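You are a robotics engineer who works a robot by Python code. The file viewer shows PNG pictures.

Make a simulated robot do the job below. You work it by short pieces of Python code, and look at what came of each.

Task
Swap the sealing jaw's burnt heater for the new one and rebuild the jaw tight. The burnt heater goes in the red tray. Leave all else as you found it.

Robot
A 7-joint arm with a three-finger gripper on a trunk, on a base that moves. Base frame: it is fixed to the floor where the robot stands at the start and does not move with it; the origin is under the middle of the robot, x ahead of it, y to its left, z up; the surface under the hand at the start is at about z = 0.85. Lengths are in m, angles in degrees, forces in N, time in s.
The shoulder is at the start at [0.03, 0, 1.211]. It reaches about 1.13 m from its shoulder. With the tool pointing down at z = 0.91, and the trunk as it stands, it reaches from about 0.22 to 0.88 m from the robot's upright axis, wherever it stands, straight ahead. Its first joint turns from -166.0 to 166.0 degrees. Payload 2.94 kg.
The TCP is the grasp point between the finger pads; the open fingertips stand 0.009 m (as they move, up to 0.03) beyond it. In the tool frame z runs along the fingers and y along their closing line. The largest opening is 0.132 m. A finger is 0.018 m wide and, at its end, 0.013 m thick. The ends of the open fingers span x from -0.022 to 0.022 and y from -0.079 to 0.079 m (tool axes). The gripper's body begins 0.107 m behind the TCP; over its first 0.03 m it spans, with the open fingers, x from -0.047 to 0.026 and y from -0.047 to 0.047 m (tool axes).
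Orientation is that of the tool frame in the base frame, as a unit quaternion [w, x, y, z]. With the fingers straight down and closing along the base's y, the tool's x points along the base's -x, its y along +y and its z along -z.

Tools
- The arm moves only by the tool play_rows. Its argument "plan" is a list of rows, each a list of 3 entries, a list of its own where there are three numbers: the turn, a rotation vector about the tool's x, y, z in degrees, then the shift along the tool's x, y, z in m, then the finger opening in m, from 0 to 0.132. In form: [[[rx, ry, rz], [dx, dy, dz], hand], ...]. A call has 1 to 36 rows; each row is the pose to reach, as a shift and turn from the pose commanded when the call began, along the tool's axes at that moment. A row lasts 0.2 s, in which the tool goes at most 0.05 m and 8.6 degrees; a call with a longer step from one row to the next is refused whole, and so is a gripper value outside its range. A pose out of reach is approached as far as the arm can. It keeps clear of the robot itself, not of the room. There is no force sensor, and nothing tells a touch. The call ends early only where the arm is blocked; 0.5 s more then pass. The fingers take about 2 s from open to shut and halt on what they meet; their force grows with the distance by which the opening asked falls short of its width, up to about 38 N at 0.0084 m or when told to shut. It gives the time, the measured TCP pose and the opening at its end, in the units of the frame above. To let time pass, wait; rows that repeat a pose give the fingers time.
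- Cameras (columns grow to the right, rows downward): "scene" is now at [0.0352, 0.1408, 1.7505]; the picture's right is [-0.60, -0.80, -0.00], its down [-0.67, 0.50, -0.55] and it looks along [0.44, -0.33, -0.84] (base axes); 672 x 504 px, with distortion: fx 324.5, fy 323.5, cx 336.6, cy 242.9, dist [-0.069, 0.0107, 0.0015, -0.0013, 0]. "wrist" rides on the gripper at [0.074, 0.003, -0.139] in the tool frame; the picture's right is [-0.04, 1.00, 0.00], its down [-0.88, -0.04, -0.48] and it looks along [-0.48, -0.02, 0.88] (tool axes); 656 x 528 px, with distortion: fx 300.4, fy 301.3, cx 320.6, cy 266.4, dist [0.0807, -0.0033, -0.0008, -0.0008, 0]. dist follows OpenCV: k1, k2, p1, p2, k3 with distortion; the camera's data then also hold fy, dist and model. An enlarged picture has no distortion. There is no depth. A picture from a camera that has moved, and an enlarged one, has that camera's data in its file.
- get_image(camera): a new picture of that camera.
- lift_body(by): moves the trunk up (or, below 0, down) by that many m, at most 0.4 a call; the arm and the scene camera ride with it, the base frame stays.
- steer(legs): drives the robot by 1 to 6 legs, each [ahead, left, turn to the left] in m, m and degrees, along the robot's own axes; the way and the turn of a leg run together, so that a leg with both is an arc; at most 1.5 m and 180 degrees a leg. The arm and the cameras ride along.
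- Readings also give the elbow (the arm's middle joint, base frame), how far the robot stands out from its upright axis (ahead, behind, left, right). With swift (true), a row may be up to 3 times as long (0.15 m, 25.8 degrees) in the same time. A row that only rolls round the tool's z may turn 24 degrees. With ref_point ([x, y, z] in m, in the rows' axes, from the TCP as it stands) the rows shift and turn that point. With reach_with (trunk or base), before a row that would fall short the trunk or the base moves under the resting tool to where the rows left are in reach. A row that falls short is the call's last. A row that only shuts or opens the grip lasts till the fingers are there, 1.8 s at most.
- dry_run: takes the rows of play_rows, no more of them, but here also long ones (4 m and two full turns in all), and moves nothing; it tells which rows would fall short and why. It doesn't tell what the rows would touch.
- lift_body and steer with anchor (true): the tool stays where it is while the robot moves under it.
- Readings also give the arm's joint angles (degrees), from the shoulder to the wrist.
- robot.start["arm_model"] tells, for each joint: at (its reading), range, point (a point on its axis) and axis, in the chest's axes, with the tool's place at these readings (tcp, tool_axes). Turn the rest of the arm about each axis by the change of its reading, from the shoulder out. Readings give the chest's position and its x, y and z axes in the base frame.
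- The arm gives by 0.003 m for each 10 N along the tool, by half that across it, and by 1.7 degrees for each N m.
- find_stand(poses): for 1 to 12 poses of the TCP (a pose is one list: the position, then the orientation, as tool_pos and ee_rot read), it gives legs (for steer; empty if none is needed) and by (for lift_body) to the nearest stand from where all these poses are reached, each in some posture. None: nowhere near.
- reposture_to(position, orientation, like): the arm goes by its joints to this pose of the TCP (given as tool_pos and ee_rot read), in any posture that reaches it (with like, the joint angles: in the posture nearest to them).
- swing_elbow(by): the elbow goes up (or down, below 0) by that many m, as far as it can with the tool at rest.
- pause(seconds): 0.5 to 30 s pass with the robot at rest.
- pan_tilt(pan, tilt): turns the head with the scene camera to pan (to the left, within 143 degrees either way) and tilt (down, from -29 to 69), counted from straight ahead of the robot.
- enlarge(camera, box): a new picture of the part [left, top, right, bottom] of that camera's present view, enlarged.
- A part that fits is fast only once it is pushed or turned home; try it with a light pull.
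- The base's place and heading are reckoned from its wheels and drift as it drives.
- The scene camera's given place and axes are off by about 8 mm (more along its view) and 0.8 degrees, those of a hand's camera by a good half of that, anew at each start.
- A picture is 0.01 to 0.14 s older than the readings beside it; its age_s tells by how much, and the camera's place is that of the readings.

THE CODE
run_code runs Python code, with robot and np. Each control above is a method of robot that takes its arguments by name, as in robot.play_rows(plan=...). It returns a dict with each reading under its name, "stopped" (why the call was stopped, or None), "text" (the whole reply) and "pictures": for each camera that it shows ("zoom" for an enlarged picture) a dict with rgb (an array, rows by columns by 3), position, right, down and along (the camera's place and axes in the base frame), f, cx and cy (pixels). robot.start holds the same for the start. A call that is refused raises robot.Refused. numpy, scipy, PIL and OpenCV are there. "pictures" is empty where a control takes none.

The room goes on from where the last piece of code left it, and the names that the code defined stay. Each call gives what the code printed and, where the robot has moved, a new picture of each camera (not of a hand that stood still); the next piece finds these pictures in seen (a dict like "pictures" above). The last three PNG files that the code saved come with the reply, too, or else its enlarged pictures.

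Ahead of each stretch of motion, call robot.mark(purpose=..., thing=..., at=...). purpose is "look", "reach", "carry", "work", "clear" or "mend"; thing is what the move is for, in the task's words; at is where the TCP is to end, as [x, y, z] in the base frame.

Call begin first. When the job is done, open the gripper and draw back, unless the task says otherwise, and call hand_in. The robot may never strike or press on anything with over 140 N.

Request:
begin()

```text
The code runs in /workdir/runs/start0.
clock: 0.0
tool_pos: [0.2955, -0.4024, 1.033]
ee_rot: [-0.001, 0.0, 1.0, 0.001]
finger_gap: 0.1321
joint angles: [56.7, 5.6, 28.7, 106.0, 0.0, 39.6, -56.8]
elbow: [0.1301, -0.1519, 1.5943]
trunk travel left (down, up): [-0.275, 0.265]
robot x, y, heading: [0.0022, -0.0, 0.1]
stands out: [0.359, 0.27, 0.27, 0.49]
chest position: [0.0033, -0.002, 1.2105]
chest axes: [[1.0, 0.0, -0.0024], [0.0, 1.0, 0.0019], [0.0024, -0.0019, 1.0]]
head pan, tilt: [-36.9, 56.5]
at 0 s; pictures: scene, wrist
```

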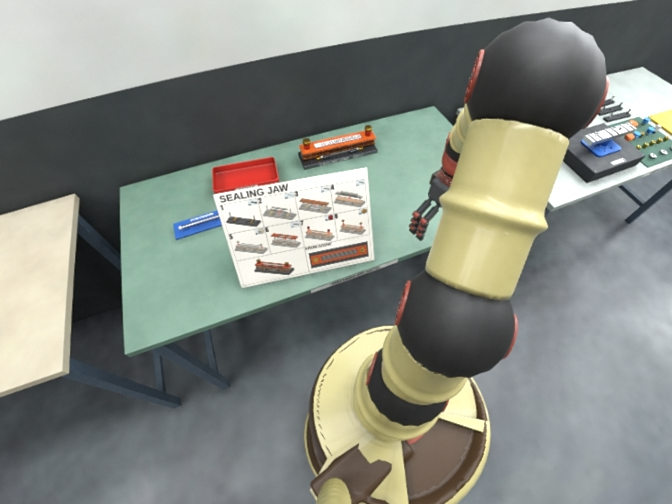

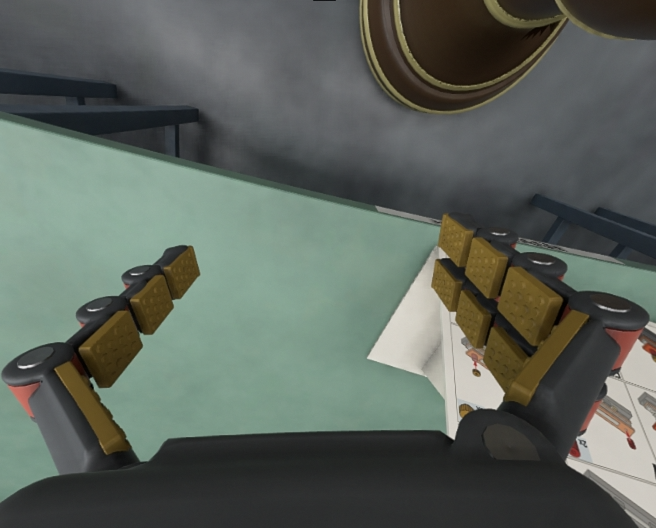

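```python
print(robot.start.keys())
print(robot.start['arm_model'])
from PIL import Image
def sv(p,name): Image.fromarray(p['rgb']).save(name)
r=robot.enlarge(camera='scene',box=[205,160,385,295]); sv(r['pictures']['zoom'],'a.png'); print(r['text'])
r=robot.enlarge(camera='scene',box=[285,105,395,185]); sv(r['pictures']['zoom'],'b.png')
r=robot.enlarge(camera='scene',box=[160,145,290,245]); sv(r['pictures']['zoom'],'c.png')
```

```text
dict_keys(['stopped', 'text', 'clock', 'tool_pos', 'ee_rot', 'finger_gap', 'joint angles', 'elbow', 'trunk travel left (down, up)', 'robot x, y, heading', 'stands out', 'chest position', 'chest axes', 'head pan, tilt', 'pictures', 'arm_model'])
{'at': [56.71, 5.65, 28.72, 105.96, 0.05, 39.58, -56.75], 'range': [[-164.0, 164.0], [-84.0, 118.0], [-26.0, 95.0], [2.0, 147.0], [-164.0, 164.0], [-115.0, 115.0], [-172.0, 172.0]], 'point': [[0.0275, 0.002, -0.1769], [0.0271, 0.0023, 0.0011], [0.0386, -0.0156, 0.2237], [0.1264, -0.1495, 0.3853], [0.1904, -0.2469, 0.3105], [0.2893, -0.3971, 0.0949], [0.2895, -0.3973, 0.0249]], 'axis': [[0.0024, -0.0019, -1.0], [0.8359, 0.5489, 0.0009], [0.8359, 0.5489, 0.0009], [0.8359, 0.5489, 0.0009], [0.3522, -0.5351, -0.7679], [0.8362, 0.5484, 0.0015], [0.0037, -0.0029, -1.0]], 'slides': [False, False, False, False, False, False, False], 'tcp': [0.2903, -0.3979, -0.1731], 'tool_axes': [[-1.0, -0.0001, -0.0037], [-0.0001, 1.0, -0.0029], [0.0037, -0.0029, -1.0]]}
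3.68 times; it has an f, cx and cy of its own
at 0 s; pictures: a.png, b.png, c.png
```

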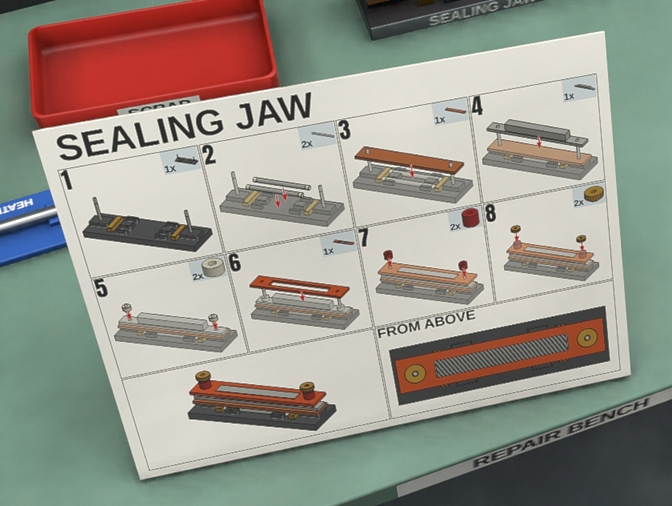

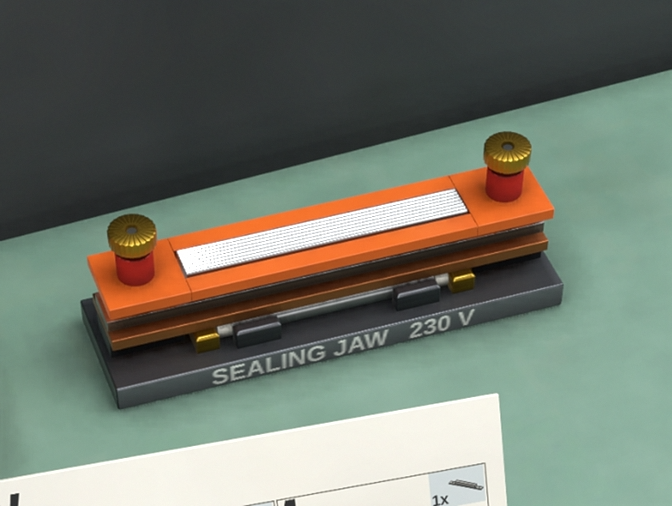

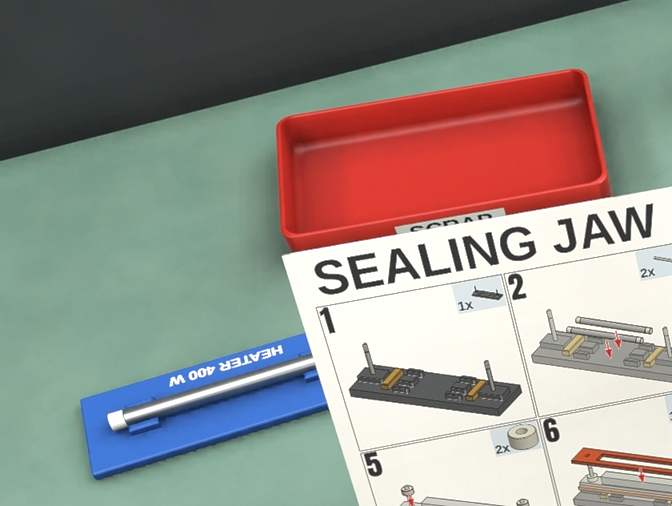

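```python
r=robot.enlarge(camera='scene',box=[215,185,305,252]); sv(r['pictures']['zoom'],'a.png')
r=robot.enlarge(camera='scene',box=[290,175,375,240]); sv(r['pictures']['zoom'],'b.png')
r=robot.enlarge(camera='scene',box=[225,222,315,290]); sv(r['pictures']['zoom'],'c.png')
```

```text
at 0 s; pictures: a.png, b.png, c.png
```

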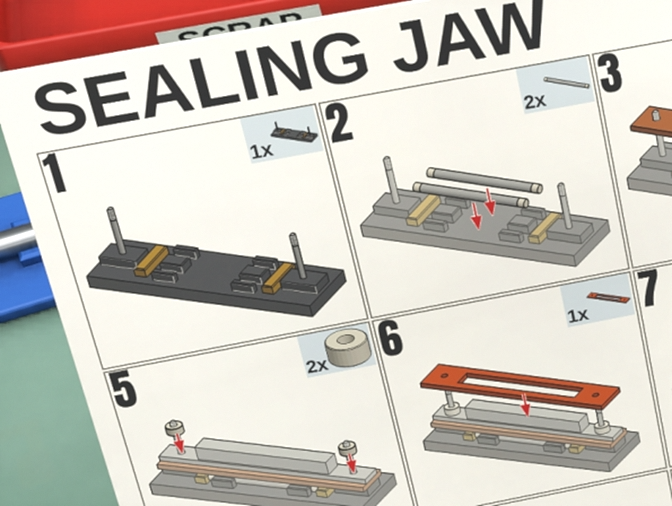

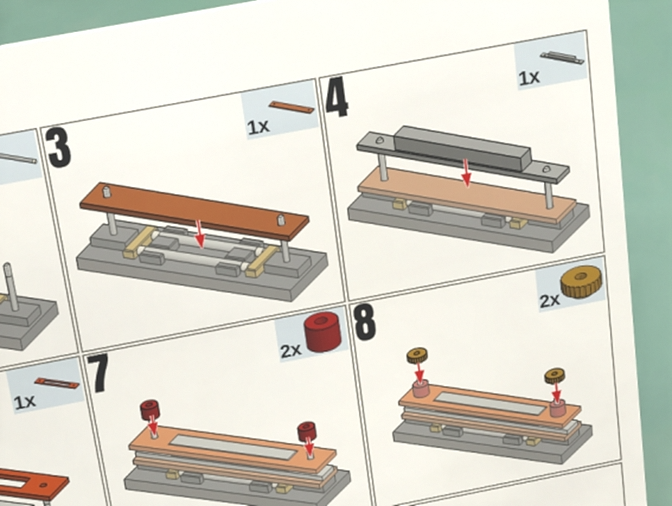

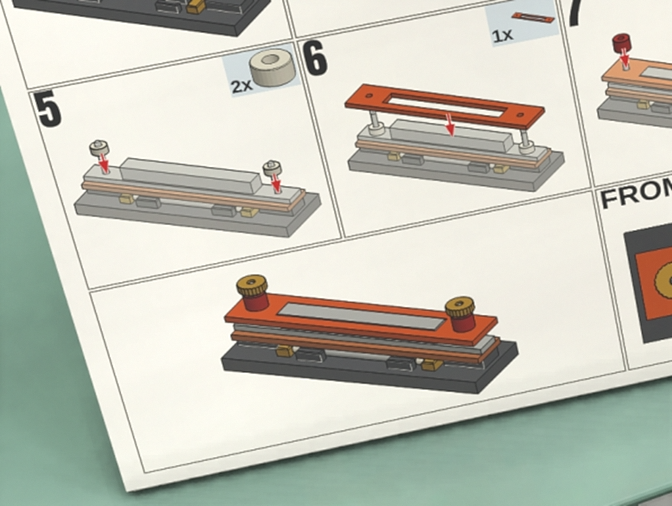

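```python
r=robot.enlarge(camera='scene',box=[298,215,378,275]); sv(r['pictures']['zoom'],'a.png')
r=robot.enlarge(camera='scene',box=[550,60,672,200]); sv(r['pictures']['zoom'],'b.png')
r=robot.enlarge(camera='scene',box=[100,90,480,375]); sv(r['pictures']['zoom'],'c.png')
print({k:v for k,v in robot.start['pictures']['scene'].items() if k!='rgb'})
print({k:v for k,v in robot.start['pictures']['wrist'].items() if k!='rgb'})
print({k:v for k,v in r['pictures']['zoom'].items() if k!='rgb'})
```

```text
{'position': array([0.0352, 0.1408, 1.7505]), 'right': array([-6.002e-01, -7.998e-01, -1.000e-04]), 'down': array([-0.6682,  0.5015, -0.5496]), 'along': array([ 0.4396, -0.3298, -0.8354]), 'f': 324.5, 'cx': 336.6, 'cy': 242.9, 'fy': 323.5, 'dist': array([-0.069 ,  0.0107,  0.0015, -0.0013,  0.    ]), 'model': 'radial', 'age_s': 0.045}
{'position': array([ 0.2204, -0.3986,  1.1718]), 'right': array([4.370e-02, 9.991e-01, 5.000e-04]), 'down': array([ 0.8795, -0.0387,  0.4743]), 'along': array([ 0.4739, -0.0203, -0.8804]), 'f': 300.4, 'cx': 320.6, 'cy': 266.4, 'fy': 301.3, 'dist': array([ 0.0807, -0.0033, -0.0008, -0.0008,  0.    ]), 'model': 'radial', 'age_s': 0.03}
{'position': array([0.0352, 0.1408, 1.7505]), 'right': array([-6.002e-01, -7.998e-01, -1.000e-04]), 'down': array([-0.6682,  0.5015, -0.5496]), 'along': array([ 0.4396, -0.3298, -0.8354]), 'f': 547.1, 'cx': 420.5, 'cy': 272.7, 'age_s': 0.045}
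at 0 s; pictures: a.png, b.png, c.png
```

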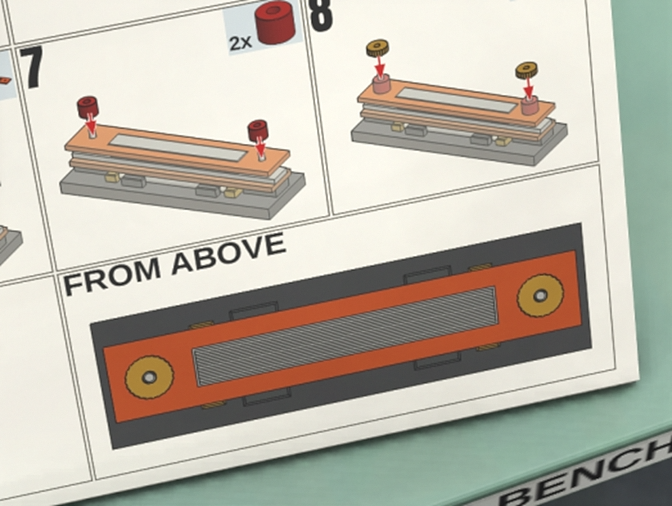

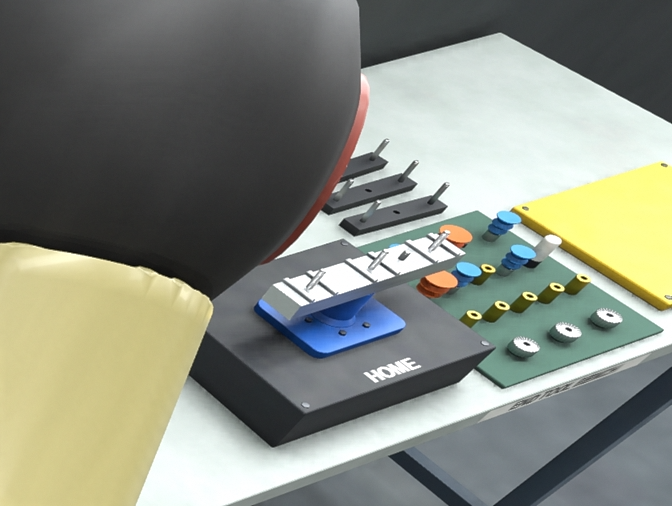

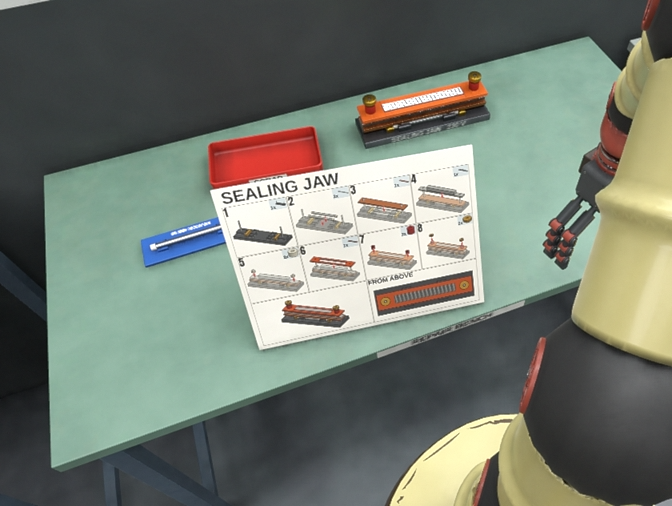

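```python
import cv2
from scipy.spatial.transform import Rotation as Ro
np.set_printoptions(precision=4,suppress=True,linewidth=150)
def ray(p,u,v):
    f=p['f'];fy=p.get('fy',f)
    if 'dist' in p and p['dist'] is not None:
        K=np.array([[f,0,p['cx']],[0,fy,p['cy']],[0,0,1]])
        x,y=cv2.undistortPoints(np.array([[[u,v]]],float),K,np.array(p['dist'],float))[0,0]
    else: x,y=(u-p['cx'])/f,(v-p['cy'])/fy
    d=x*np.array(p['right'])+y*np.array(p['down'])+np.array(p['along'])
    return np.array(p['position']),d/np.linalg.norm(d)
def onz(p,u,v,z):
    o,d=ray(p,u,v); return o+d*(z-o[2])/d[2]
def proj(p,X):
    X=np.atleast_2d(X)-p['position']
    c=np.stack([X@p['right'],X@p['down'],X@p['along']],1)
    f=p['f'];fy=p.get('fy',f)
    K=np.array([[f,0,p['cx']],[0,fy,p['cy']],[0,0,1]])
    d=np.array(p.get('dist',np.zeros(5)),float)
    return cv2.projectPoints(c,np.zeros(3),np.zeros(3),K,d)[0][:,0]
def tri(obs):
    A=np.zeros((3,3));b=np.zeros(3);R=[]
    for p,u,v in obs:
        o,d=ray(p,u,v);M=np.eye(3)-np.outer(d,d);A+=M;b+=M@o;R.append((M,o))
    X=np.linalg.solve(A,b)
    return X,[np.linalg.norm(M@(X-o)) for M,o in R]
S0=robot.start['pictures']['scene']
Z=r['pictures']['zoom']
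for n,uv in dict(tFL=(51,467),tBL=(45,175),tBR=(589,37),tFm=(524,297),sheetL=(259,349),sheetR=(484,302),blueFL=(145,266),blueBL=(141,238)).items():
    print(n,onz(Z,*uv,0.85))
zj=robot.enlarge(camera='scene',box=[285,105,395,185])['pictures']['zoom']
for n,uv,z in [('bFL',(119,408),.85),('bFR',(563,301),.85),('nutL',(131,229),.93),('nutR',(508,146),.93),('nutL',(131,229),.92),('nutR',(508,146),.92),('tFL',(117,390),.865),('tBL',(80,300),.865),('tFR',(564,283),.865)]:
    print(n,onz(zj,*uv,z))
zt=robot.enlarge(camera='scene',box=[160,145,290,245])['pictures']['zoom']
for n,uv,z in [('trBL',(278,118),.89),('trBR',(585,68),.89),('trFR',(610,178),.89),('trFL',(282,238),.89),('heat end',(110,421),.865)]:
    print(n,onz(zt,*uv,z))
for uv in [(213,194),(367,169)]:
    for z in [.9,.95,1.0,1.05]: print(z,onz(S0,*uv,z))
```

```text
tFL [0.5662 0.4803 0.85  ]
tBL [1.2212 0.2991 0.85  ]
tBR [ 0.8514 -1.0508  0.85  ]
tFm [ 0.3456 -0.3397  0.85  ]
sheetL [0.5522 0.1173 0.85  ]
sheetR [ 0.3831 -0.2713  0.85  ]
blueFL [0.8503 0.2134 0.85  ]
blueBL [0.9223 0.1937 0.85  ]
bFL [ 0.8605 -0.3198  0.85  ]
bFR [ 0.7647 -0.6175  0.85  ]
nutL [ 0.9162 -0.3742  0.93  ]
nutR [ 0.8357 -0.6198  0.93  ]
nutL [ 0.927  -0.3805  0.92  ]
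nutR [ 0.8455 -0.6291  0.92  ]
tFL [ 0.8611 -0.3201  0.865 ]
tBL [ 0.9468 -0.3477  0.865 ]
tFR [ 0.7656 -0.6171  0.865 ]
trBL [ 1.0487 -0.0288  0.89  ]
trBR [ 0.9555 -0.246   0.89  ]
trFR [ 0.8413 -0.1995  0.89  ]
trFL [0.9326 0.0219 0.89  ]
heat end [0.8735 0.1857 0.865 ]
0.9 [0.9103 0.029  0.9   ]
0.95 [0.8588 0.0356 0.95  ]
1.0 [0.8074 0.0422 1.    ]
1.05 [0.7559 0.0487 1.05  ]
0.9 [ 0.6787 -0.4833  0.9   ]
0.95 [ 0.6408 -0.4466  0.95  ]
1.0 [ 0.603  -0.4099  1.    ]
1.05 [ 0.5652 -0.3732  1.05  ]
at 0 s; pictures: 011_zoom.png, 012_zoom.png
```

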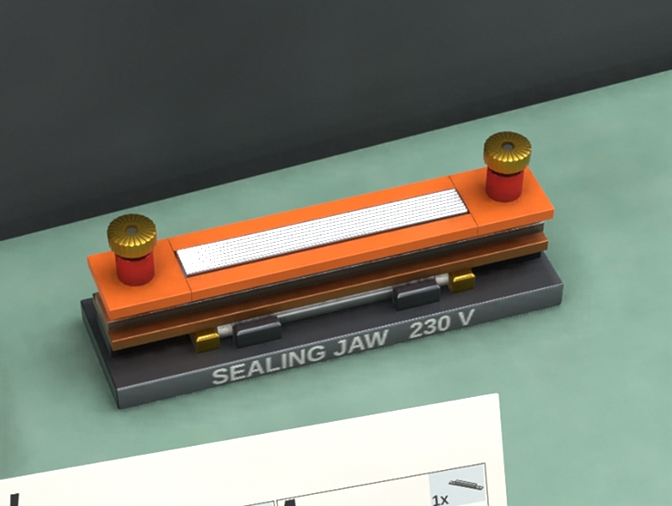

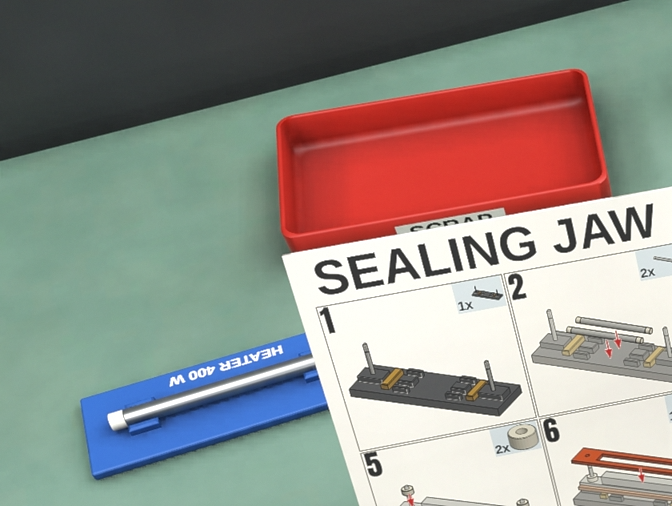

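```python
z1=robot.enlarge(camera='scene',box=[270,290,540,504])['pictures']['zoom']; sv(z1,'a.png')
z2=robot.enlarge(camera='wrist',box=[300,0,656,290])['pictures']['zoom']; sv(z2,'b.png')
z3=robot.enlarge(camera='wrist',box=[0,180,330,480])['pictures']['zoom']; sv(z3,'c.png')
W0=robot.start['pictures']['wrist']
c,s=np.cos(np.radians(15)),np.sin(np.radians(15))
def uv(X): return np.array([X[0]*c-X[1]*s,X[0]*s+X[1]*c,X[2]])
for q in [(550,210),(672,161),(643,67)]: print(uv(onz(S0,*q,.85)))
for q in [(0,118),(377,211),(656,268)]: print(uv(onz(W0,*q,.85)))
print(tri([(S0,310,291),(W0,656,268)]))
print('sheet corner',tri([(S0,374,260),(W0,438,247)]))
print('label end',tri([(S0,398,259.5),(W0,377,208)]))
```

```text
[ 0.3897 -0.8616  0.85  ]
[ 0.401  -1.6087  0.85  ]
[ 1.035  -2.2322  0.85  ]
[ 0.4005 -0.6034  0.85  ]
[ 0.4044 -0.2446  0.85  ]
[0.4056 0.0805 0.85  ]
(array([ 0.4082, -0.0418,  0.8637]), [np.float64(0.0032281793265033203), np.float64(0.003228179326503288)])
sheet corner (array([ 0.3783, -0.269 ,  0.8521]), [np.float64(0.0046923782843690245), np.float64(0.004692378284368937)])
label end (array([ 0.3347, -0.3387,  0.84  ]), [np.float64(0.007197760092115091), np.float64(0.007197760092115103)])
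at 0 s; pictures: a.png, b.png, c.png
```

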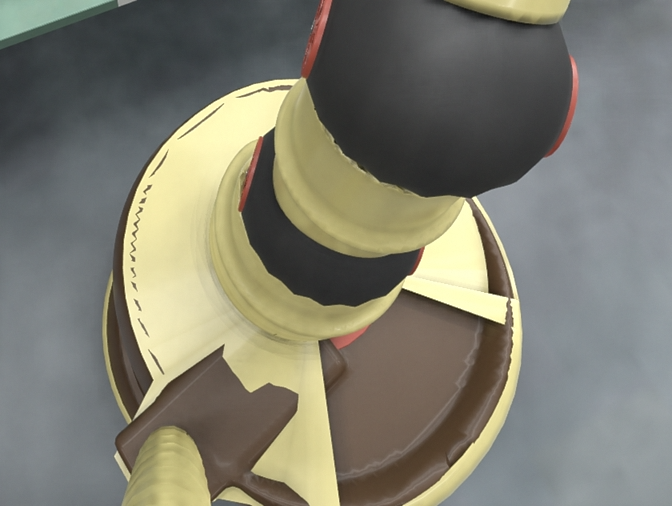

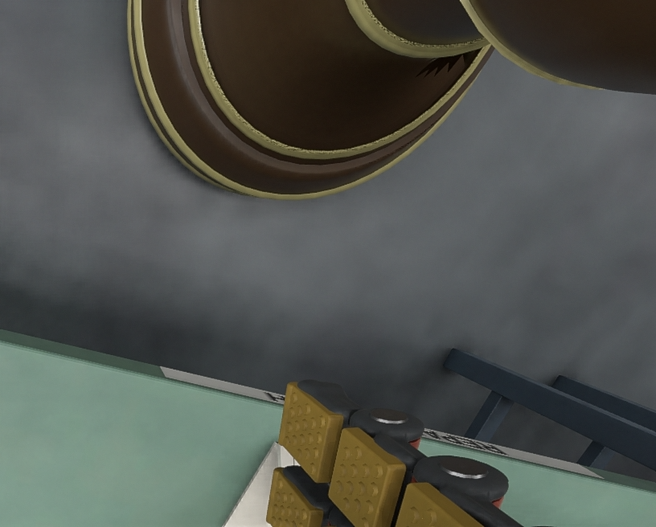

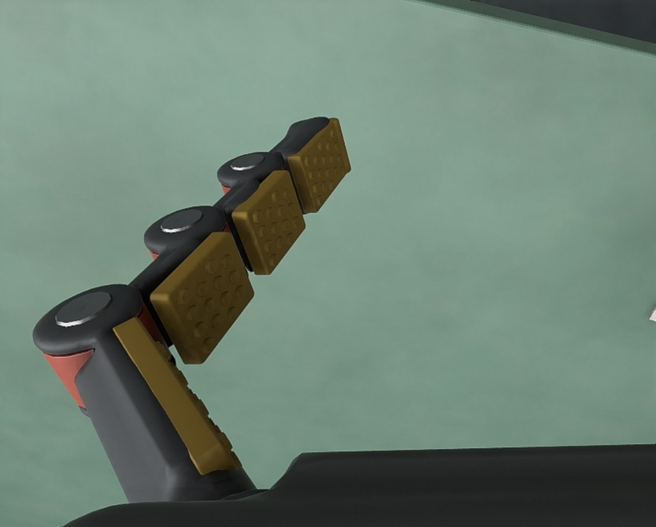

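```python
for z in [0.6,.7,.8,.85,.9,.95,1.0]:
    print(z,[round(float(np.hypot(*onz(z1,*q,z)[:2])),3) for q in [(290,80),(200,110),(140,190),(122,270),(150,380),(488,280),(475,215)]],[round(float(np.hypot(*onz(z1,*q,z)[:2])),3) for q in [(112,270),(135,410),(510,320),(485,410),(420,470)]])
for z in [0.5,0.6,.7,.8,.85,.9]:
    print(z,[round(float(np.hypot(*onz(z2,*q,z)[:2])),3) for q in [(465,2),(490,40),(560,80),(650,93)]],[round(float(np.hypot(*onz(z2,*q,z)[:2])),3) for q in [(347,3),(380,45),(430,57),(480,47)]])
AM=robot.start['arm_model']
q0=np.array(AM['at']);PT=np.array(AM['point']);AX=np.array(AM['axis']);AX/=np.linalg.norm(AX,axis=1)[:,None]
def fk(q):
    R=np.eye(3);t=np.zeros(3);pts=[]
    for i in range(7):
        pts.append(R@PT[i]+t)
        Ri=Ro.from_rotvec(AX[i]*np.radians(q[i]-q0[i])).as_matrix()
        t=R@(PT[i]-Ri@PT[i])+t;R=R@Ri
    return R@np.array(AM['tcp'])+t,R@np.array(AM['tool_axes']).T,np.array(pts)
def xy(u,v,z=0): return np.array([u*c+v*s,-u*s+v*c,z])
def Rdown(yaw):  # yaw = heading of the tool's x axis (camera side) in the base frame
    a=np.radians(yaw);x=np.array([np.cos(a),np.sin(a),0]);z=np.array([0,0,-1.]);return np.stack([x,np.cross(z,x),z],1)
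def quat(R):
    q=Ro.from_matrix(R).as_quat();return [float(q[3]),float(q[0]),float(q[1]),float(q[2])]
poses=[list(map(float,xy(*p)))+quat(Rdown(y)) for p,y in [((.968,-.38,.93),75),((.968,-.12,.93),75),((.968,-.25,.88),75),((.92,.135,.9),75),((.79,.33,.88),75),((.7,-.5,.88),75),((.968,-.38,1.05),75)]]
print(robot.find_stand(poses=poses)['text'])
```

```text
0.6 [0.34, 0.299, 0.247, 0.216, 0.183, 0.321, 0.344] [0.23, 0.216, 0.337, 0.298, 0.249]
0.7 [0.304, 0.272, 0.231, 0.207, 0.18, 0.281, 0.301] [0.22, 0.209, 0.296, 0.263, 0.222]
0.8 [0.268, 0.246, 0.216, 0.199, 0.177, 0.241, 0.259] [0.211, 0.203, 0.255, 0.229, 0.197]
0.85 [0.251, 0.234, 0.209, 0.195, 0.175, 0.221, 0.238] [0.206, 0.2, 0.235, 0.212, 0.184]
0.9 [0.233, 0.221, 0.202, 0.191, 0.173, 0.201, 0.216] [0.202, 0.197, 0.215, 0.195, 0.172]
0.95 [0.216, 0.209, 0.195, 0.187, 0.172, 0.181, 0.195] [0.197, 0.194, 0.195, 0.179, 0.161]
1.0 [0.199, 0.197, 0.189, 0.183, 0.17, 0.161, 0.174] [0.193, 0.191, 0.175, 0.163, 0.15]
0.5 [0.102, 0.131, 0.187, 0.254] [0.159, 0.157, 0.146, 0.135]
0.6 [0.14, 0.151, 0.173, 0.208] [0.203, 0.197, 0.179, 0.158]
0.7 [0.19, 0.191, 0.189, 0.191] [0.247, 0.24, 0.22, 0.197]
0.8 [0.243, 0.241, 0.229, 0.212] [0.291, 0.284, 0.267, 0.246]
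0.85 [0.271, 0.268, 0.254, 0.234] [0.313, 0.307, 0.291, 0.273]
0.9 [0.299, 0.296, 0.282, 0.261] [0.335, 0.329, 0.316, 0.3]
legs: [[0.225, -0.3, 0.0]]
by: 0.2
at 0 s; pictures: scene, wrist
```

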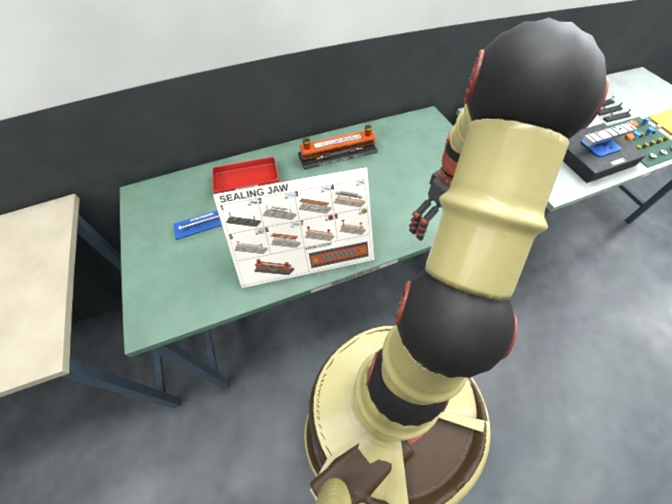

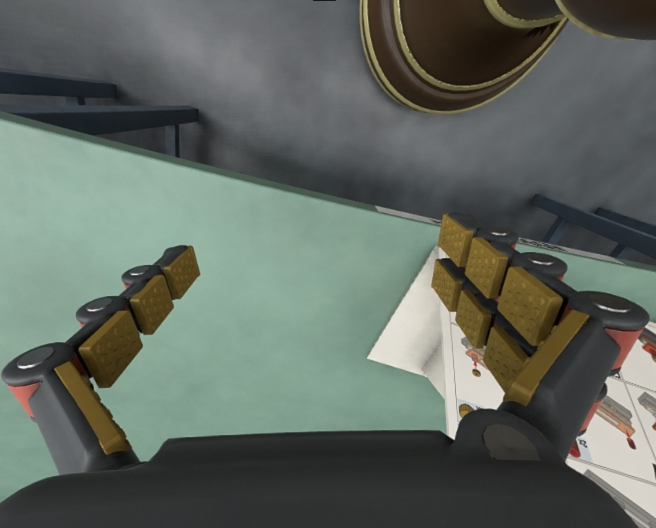

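```python
robot.mark(purpose='reach',thing='sealing jaw',at=[0.41,-0.64,1.033])
r=robot.steer(legs=[[0.112,-0.238,0]])
print(r['text'])
```

```text
clock: 2.0
tool_pos: [0.4039, -0.6341, 1.0349]
ee_rot: [0.0, 0.001, 1.0, 0.0]
finger_gap: 0.1321
joint angles: [56.6, 5.3, 28.7, 106.3, 0.0, 39.6, -56.6]
elbow: [0.2399, -0.3853, 1.5975]
trunk travel left (down, up): [-0.275, 0.265]
robot x, y, heading: [0.1113, -0.2335, 0.3]
stands out: [0.358, 0.291, 0.27, 0.487]
chest position: [0.1131, -0.2354, 1.2112]
chest axes: [[1.0, -0.0019, -0.0016], [0.0019, 1.0, 0.0006], [0.0016, -0.0006, 1.0]]
head pan, tilt: [-36.9, 56.5]
at 2 s; pictures: scene, wrist
```

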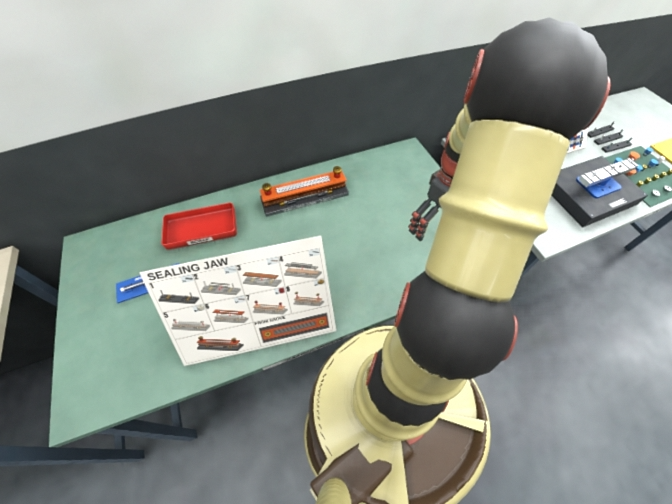

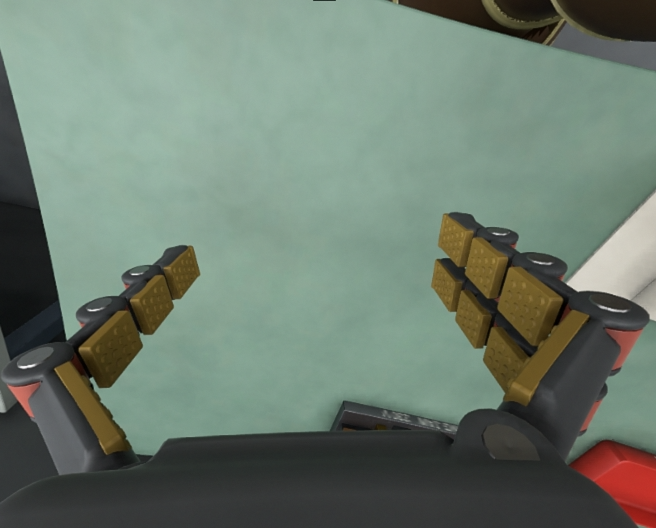

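```python
S1=seen['scene'];W1=seen['wrist']
zj1=robot.enlarge(camera='scene',box=[250,150,360,230])['pictures']['zoom']; sv(zj1,'a.png')
zt1=robot.enlarge(camera='scene',box=[105,190,255,310])['pictures']['zoom']; sv(zt1,'b.png')
for n,a,b in [('sheetTL',(213,194),(139,272)),('sheetTR',(367,168),(322,236))]:
    X,e=tri([(S0,*a),(S1,*b)]);print(n,X,uv(X),e)
```

```text
sheetTL [0.6793 0.0584 1.124 ] [0.6411 0.2322 1.124 ] [np.float64(0.0003373759184863816), np.float64(0.0003373759184863453)]
sheetTR [ 0.5179 -0.3281  1.1152] [ 0.5852 -0.1829  1.1152] [np.float64(0.0008942272904244947), np.float64(0.0008942272904245267)]
at 2 s; pictures: a.png, b.png
```

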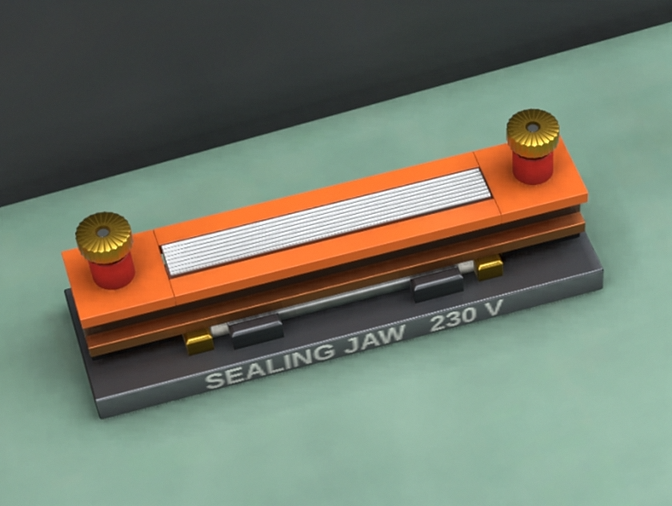

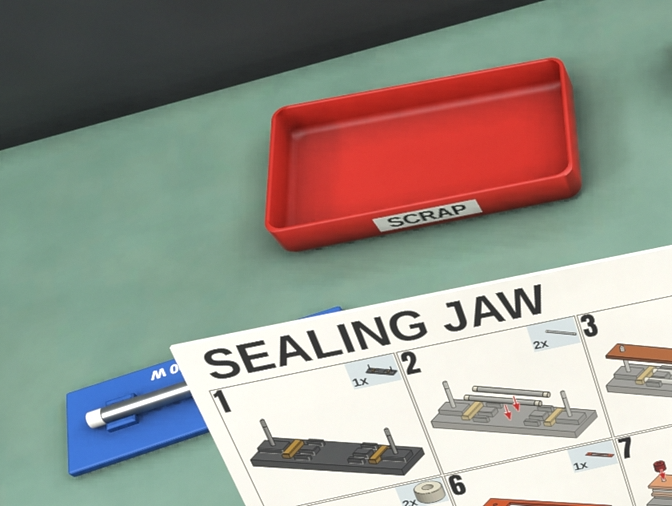

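```python
for n,a,b in [('nutL',(131.5,230),(103,232)),('nutR',(508,146),(533,128)),('bFLbot',(119,408),(101,418)),('bFRbot',(563,301),(603,288)),('gFL',(111,317),(83,321)),('gFR',(555,208),(588,193)),('gBL',(88,257),(63,252))]:
    X,e=tri([(zj,*a),(zj1,*b)]);print(n,X,uv(X),np.array(e))
for n,a,b in [('trBL',(280,117),(274,108)),('trBR',(584,70),(562,59)),('blueFL',(94,475),(69,473)),('blueBL',(80,399),(67,393)),('hend',(110,421),(88,420))]:
    X,e=tri([(zt,*a),(zt1,*b)]);print(n,X,uv(X),np.array(e))

def Rq(q): return Ro.from_quat([q[1],q[2],q[3],q[0]]).as_matrix()
def yawof(R): return np.degrees(np.arctan2(R[1,0],R[0,0]))
class St: pass
C=St(); C.p=np.array(r['tool_pos']);C.R=Rq(r['ee_rot']);C.g=0.132;C.yaw=yawof(C.R)%360;C.last=r
print(C.p,C.yaw)
LOG=[]
def rows_for(poses):
    return [[list(map(float,Ro.from_matrix(C.R.T@R).as_rotvec(degrees=True))),list(map(float,C.R.T@(p-C.p))),float(g)] for p,R,g in poses]
def path(wps,v=0.04,w=8.0,blend=0.03,ease=True):
    """wps: (pos,yaw,grip[,speed]) ; tool straight down; returns dense list (p,yaw,g)"""
    P=[np.r_[C.p,C.yaw,C.g]]+[np.r_[q[0],q[1],q[2]] for q in wps]
    V=[q[3] if len(q)>3 else v for q in wps]
    T=[max(np.linalg.norm((b-a)[:3])/vv,abs((b-a)[3])/w,0.3) for a,b,vv in zip(P[:-1],P[1:],V)]
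    t=np.r_[0,np.cumsum(T)];P=np.array(P)
    h=0.6 if ease else 0.01
    n=int(np.ceil(t[-1]+2*h-1e-6))
    sc=(t[-1]+2*h)/n
    out=[]
    for k in range(1,n+1):
        tt=k*sc-h+np.linspace(-h,h,21)
        out.append(np.array([np.interp(tt,t,P[:,j]).mean() for j in range(5)]))
    out[-1]=P[-1]
    return [(o[:3],o[3],o[4]) for o in out]
def play(seq,show=True,**kw):
    for i in range(0,len(seq),36):
        part=seq[i:i+36]
        poses=[(np.array(q[0]),Rdown(q[1]) if len(q)<4 else q[3],q[2]) for q in part]
        r=robot.play_rows(plan=rows_for(poses),**kw)
        C.last=r
        if r['stopped']:
            print('STOPPED',r['text']);raise RuntimeError('stopped')
        C.p=poses[-1][0].copy();C.R=poses[-1][1];C.yaw=part[-1][1];C.g=part[-1][2]
    R=Rq(r['ee_rot'])
    err=np.array(r['tool_pos'])-C.p; re=Ro.from_matrix(R@C.R.T).as_rotvec(degrees=True)
    LOG.append((C.p.copy(),C.yaw,C.g,r['tool_pos'],r['ee_rot'],r['finger_gap'],r['joint angles']))
    if show: print('t',r['clock'],'cmd',C.p,round(C.yaw,2),'err mm',np.round(err*1e3,1),'rot',np.round(re,2),'gap',r['finger_gap'],'J',r['joint angles'],'trunk',r['trunk travel left (down, up)'][0])
    return r
def dry(seq):
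    poses=[(np.array(q[0]),Rdown(q[1]),q[2]) for q in seq]
    print(robot.dry_run(plan=rows_for(poses))['text'])
```

```text
nutL [ 0.885  -0.3566  0.9576] [ 0.9471 -0.1154  0.9576] [0.0004 0.0004]
nutR [ 0.8043 -0.5906  0.9616] [ 0.9298 -0.3623  0.9616] [0.0005 0.0005]
bFLbot [ 0.8516 -0.3153  0.8589] [ 0.9042 -0.0841  0.8589] [0.0005 0.0005]
bFRbot [ 0.7484 -0.6009  0.8697] [ 0.8784 -0.3867  0.8697] [0.0003 0.0003]
gFL [ 0.8749 -0.3291  0.9113] [ 0.9302 -0.0914  0.9113] [0.0005 0.0005]
gFR [ 0.7702 -0.6047  0.9289] [ 0.9004 -0.3848  0.9289] [0.0003 0.0003]
gBL [ 0.9193 -0.3429  0.921 ] [ 0.9767 -0.0933  0.921 ] [0.0004 0.0004]
trBL [ 1.0426 -0.0295  0.8953] [1.0147 0.2414 0.8953] [0. 0.]
trBR [ 0.955  -0.245   0.8882] [0.9859 0.0105 0.8882] [0.0007 0.0007]
blueFL [0.8392 0.2117 0.8624] [0.7559 0.4217 0.8624] [0.0001 0.0001]
blueBL [0.9081 0.1952 0.8602] [0.8267 0.4236 0.8602] [0.0005 0.0005]
hend [0.8654 0.1851 0.8731] [0.788  0.4028 0.8731] [0.0003 0.0003]
[ 0.4039 -0.6341  1.0349] 179.88540847917102
at 2 s; pictures: none, as the robot has not moved
```

```python
robot.mark(purpose='reach',thing='right knurled nut',at=[0.81,-0.595,0.97])
r=play(path([([0.73,-0.545,1.06],150,0.132)],v=0.045))
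VIEWS={}
def keep(name,r=None):
    r=r or C.last
    p=robot.get_image(camera='wrist')['pictures']['wrist']
    p=dict(p);p['tp']=np.array(r['tool_pos']);p['tR']=Rq(r['ee_rot']);p['cp']=C.p.copy();p['cR']=C.R.copy();p['gap']=r['finger_gap']
    VIEWS[name]=p;return p
def zoom(name,box,fn=None,cam='wrist'):
    p=dict(robot.enlarge(camera=cam,box=[int(round(b)) for b in box])['pictures']['zoom'])
    r=C.last
    p['tp']=np.array(r['tool_pos']);p['tR']=Rq(r['ee_rot']);p['cp']=C.p.copy();p['cR']=C.R.copy();p['gap']=r['finger_gap']
    VIEWS[name]=p
    if fn: sv(p,fn)
    return p
pA=keep('A')
print(proj(pA,[[.89,-.36,.955],[.81,-.595,.955]]))
```

```text
t 4.9 cmd [ 0.73  -0.545  1.06 ] 150.0 err mm [ 2.6  0.  -0.2] rot [ 0.11 -0.03 -0.02] gap 0.1321 J [27.7, 27.8, 19.6, 76.9, 0.0, 55.5, 2.1] trunk -0.275
[[611.6457 241.5749]
 [321.4    298.1021]]
at 5 s; pictures: scene, wrist
```

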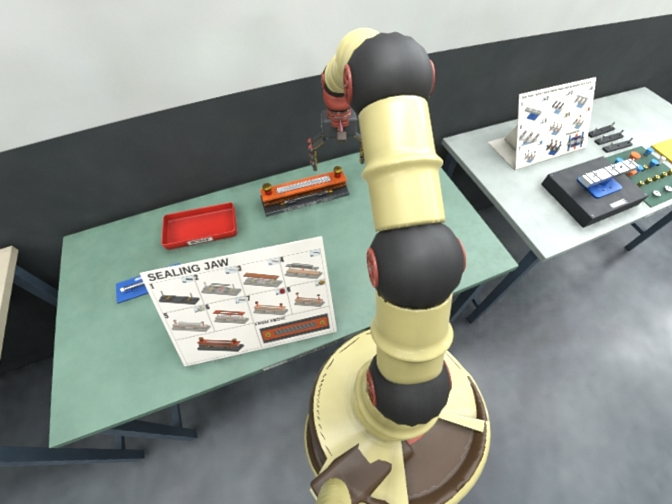

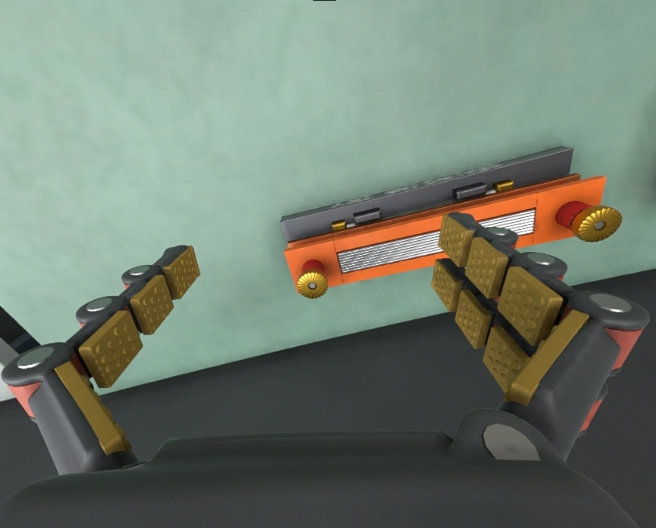

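```python
zoom('A_R',[270,205,390,302],'a.png');zoom('A_L',[510,140,640,245],'b.png')
zoom('A_f2',[400,195,520,325],'c.png');zoom('A_f1',[120,225,230,315])
sv(VIEWS['A_f1'],'/tmp/f1.png')
print(C.last['text'])
```

```text
clock: 4.9
tool_pos: [0.7326, -0.545, 1.0598]
ee_rot: [0.0, 0.259, 0.966, 0.001]
finger_gap: 0.1321
joint angles: [27.7, 27.8, 19.6, 76.9, 0.0, 55.5, 2.1]
elbow: [0.4046, -0.3745, 1.5292]
joints allow a turn about the tool's z of: [170.0, -170.0]
trunk travel left (down, up): [-0.275, 0.265]
robot x, y, heading: [0.1112, -0.2331, 0.3]
stands out: [0.685, 0.29, 0.27, 0.39]
chest position: [0.1177, -0.2361, 1.2104]
chest axes: [[1.0, -0.0018, -0.005], [0.0018, 1.0, 0.0015], [0.005, -0.0015, 1.0]]
head pan, tilt: [-36.9, 56.5]
at 5 s; pictures: b.png, c.png, f1.png
```

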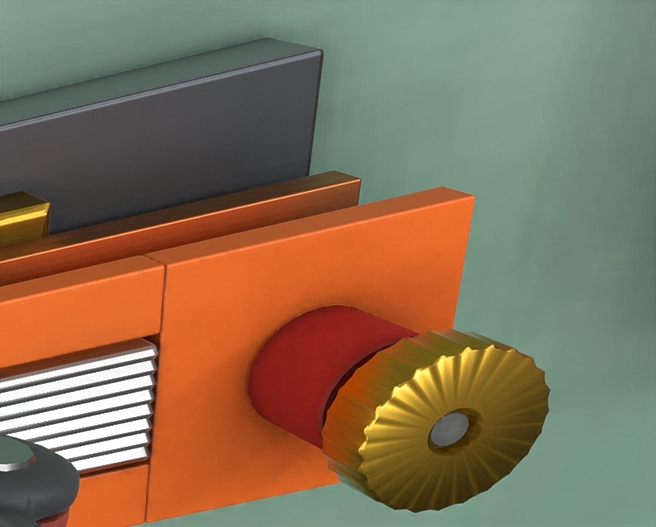

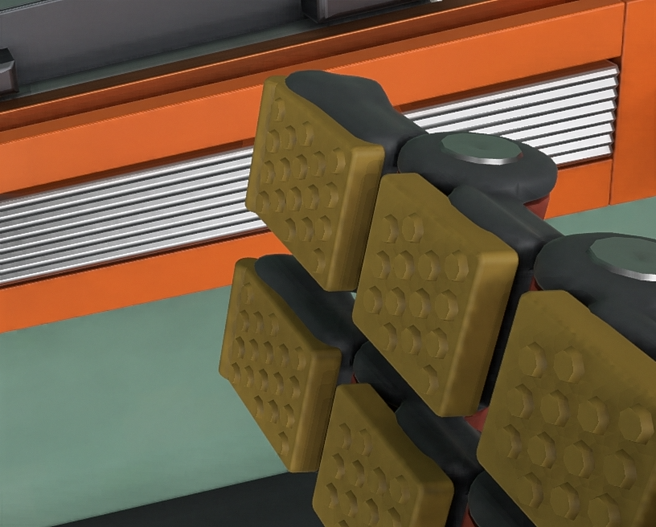

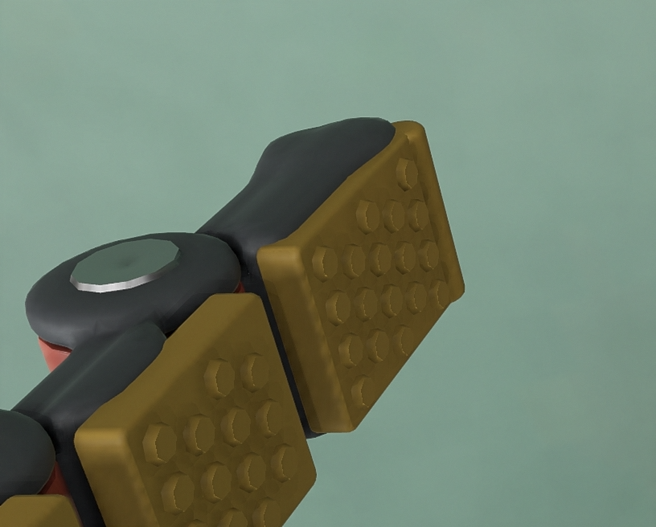

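```python
r=play(path([([0.79,-0.585,1.035],72,0.075)],v=0.045))
pB=keep('B')
X,e=tri([(VIEWS['A_L'],449,429),(zj,131.5,230),(zj1,103,232)]);print(X,e)
sv(VIEWS['A_R'],'a.png')
q=proj(pB,[.81,-.595,.955])[0];print(q)
zoom('B_R',[q[0]-70,q[1]-70,q[0]+70,q[1]+43],'b.png')
```

```text
t 7.5 cmd [ 0.79  -0.585  1.035] 72.0 err mm [ 0.8 -0.7  0.5] rot [ 0.09  0.07 -0.07] gap 0.0751 J [28.5, 39.9, 15.8, 63.7, 0.2, 60.5, 79.5] trunk -0.275
[ 0.8843 -0.3586  0.9516] [np.float64(0.009475819252239264), np.float64(0.0052628593416726675), np.float64(0.004228874329930863)]
[350.7638 217.2576]
at 8 s; pictures: scene, wrist, a.png, b.png
```

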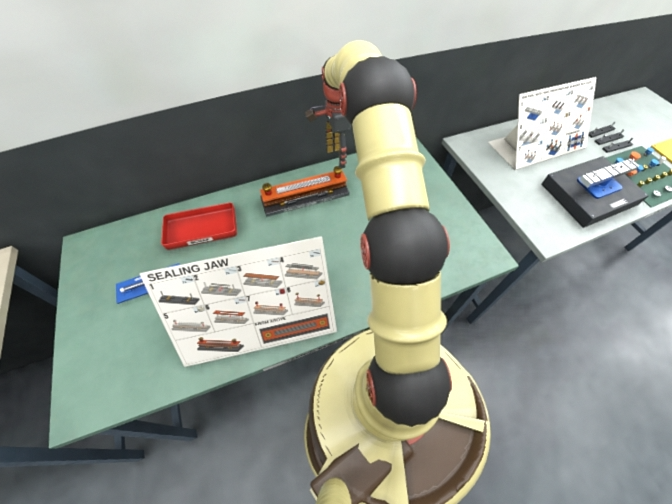

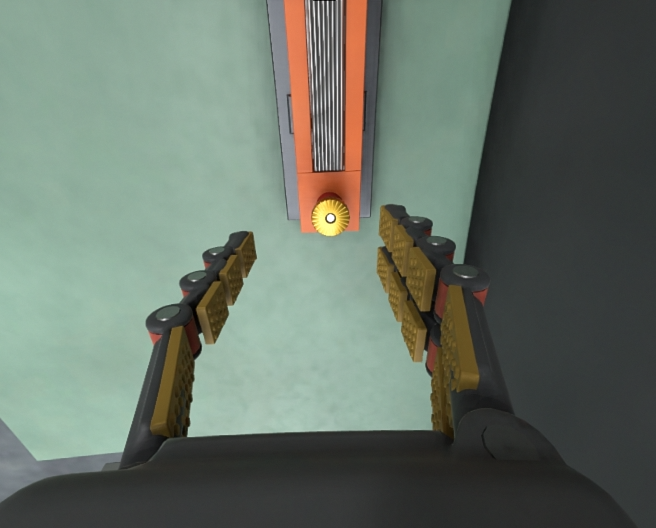

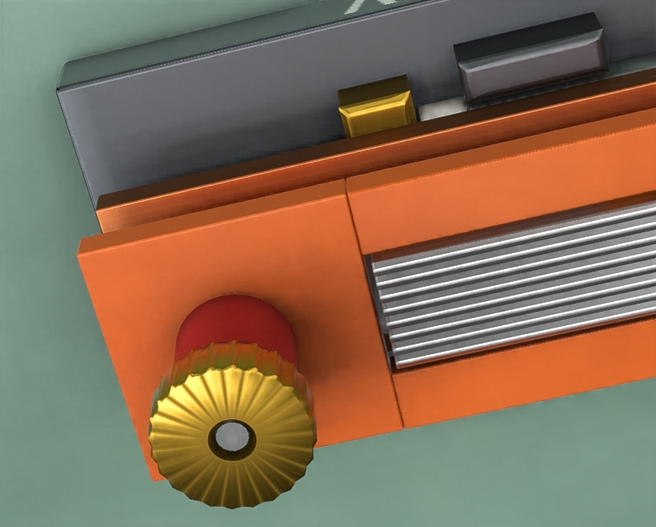

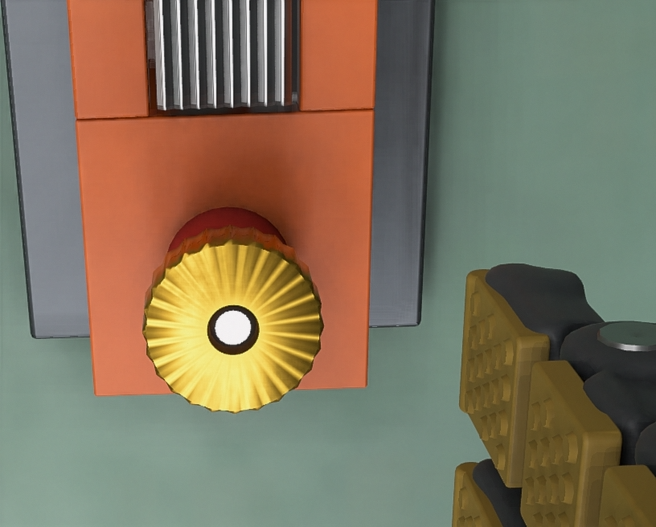

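```python
zoom('B_f1',[195,215,305,303],'a.png');zoom('B_top',[255,0,405,150],'b.png')
pts={'studR':[('A_R',232,436.5),('B_R',233,327)],
'gFR':[('A_R',78,252),('B_R',95,395)],'gBR':[('A_R',153,481),('B_R',367,386)],
'seamFR':[('A_R',346,194),('B_R',77,120)],'seamBR':[('A_R',402,428),('B_R',374,109)],
'bFR':[('A_R',57,90),('B_R',31,337)]}
for n,o in pts.items():
    X,e=tri([(VIEWS[a],u,v) for a,u,v in o]);print(n,X,np.array(e))
```

```text
studR [ 0.795  -0.5937  0.9506] [0.0022 0.0022]
gFR [ 0.7621 -0.6084  0.9167] [0.0019 0.0019]
gBR [ 0.8122 -0.6253  0.9171] [0.0022 0.0022]
seamFR [ 0.779  -0.5591  0.9175] [0.002 0.002]
seamBR [ 0.8286 -0.5759  0.9174] [0.0022 0.0022]
bFR [ 0.7443 -0.6069  0.8708] [0.0022 0.0022]
at 8 s; pictures: a.png, b.png
```

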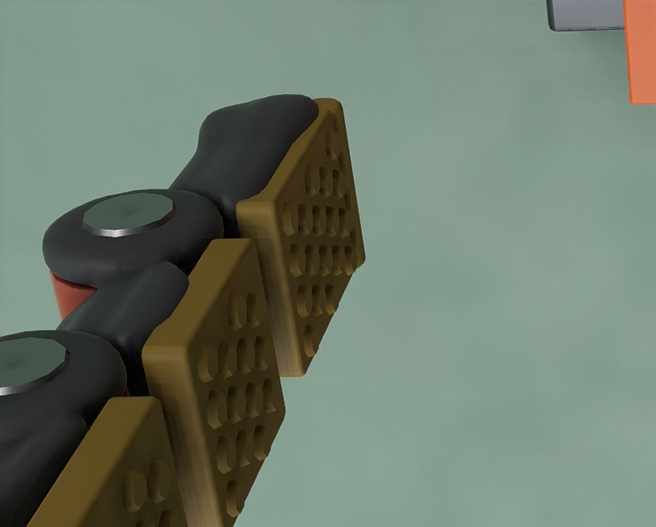

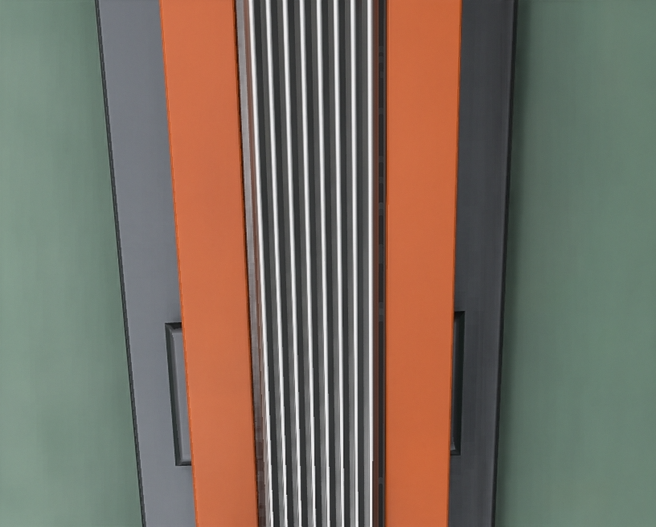

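```python
r=play(path([([0.795,-0.594,1.0],-15,0.055)],v=0.045))
pC=keep('C')
q=proj(pC,[.795,-.594,.951])[0];print(q)
zoom('C_R',[q[0]-75,q[1]-90,q[0]+75,q[1]+45],'a.png')
zoom('C_f',[215,190,435,330],'b.png')
```

```text
t 11.8 cmd [ 0.795 -0.594  1.   ] -15.0 err mm [ 0.9 -1.3  0.6] rot [ 0.26  0.2  -0.06] gap 0.055 J [28.9, 43.2, 16.4, 61.5, 0.2, 59.0, 166.0] trunk -0.275
[320.0802 230.1271]
at 12 s; pictures: scene, wrist, a.png, b.png
```

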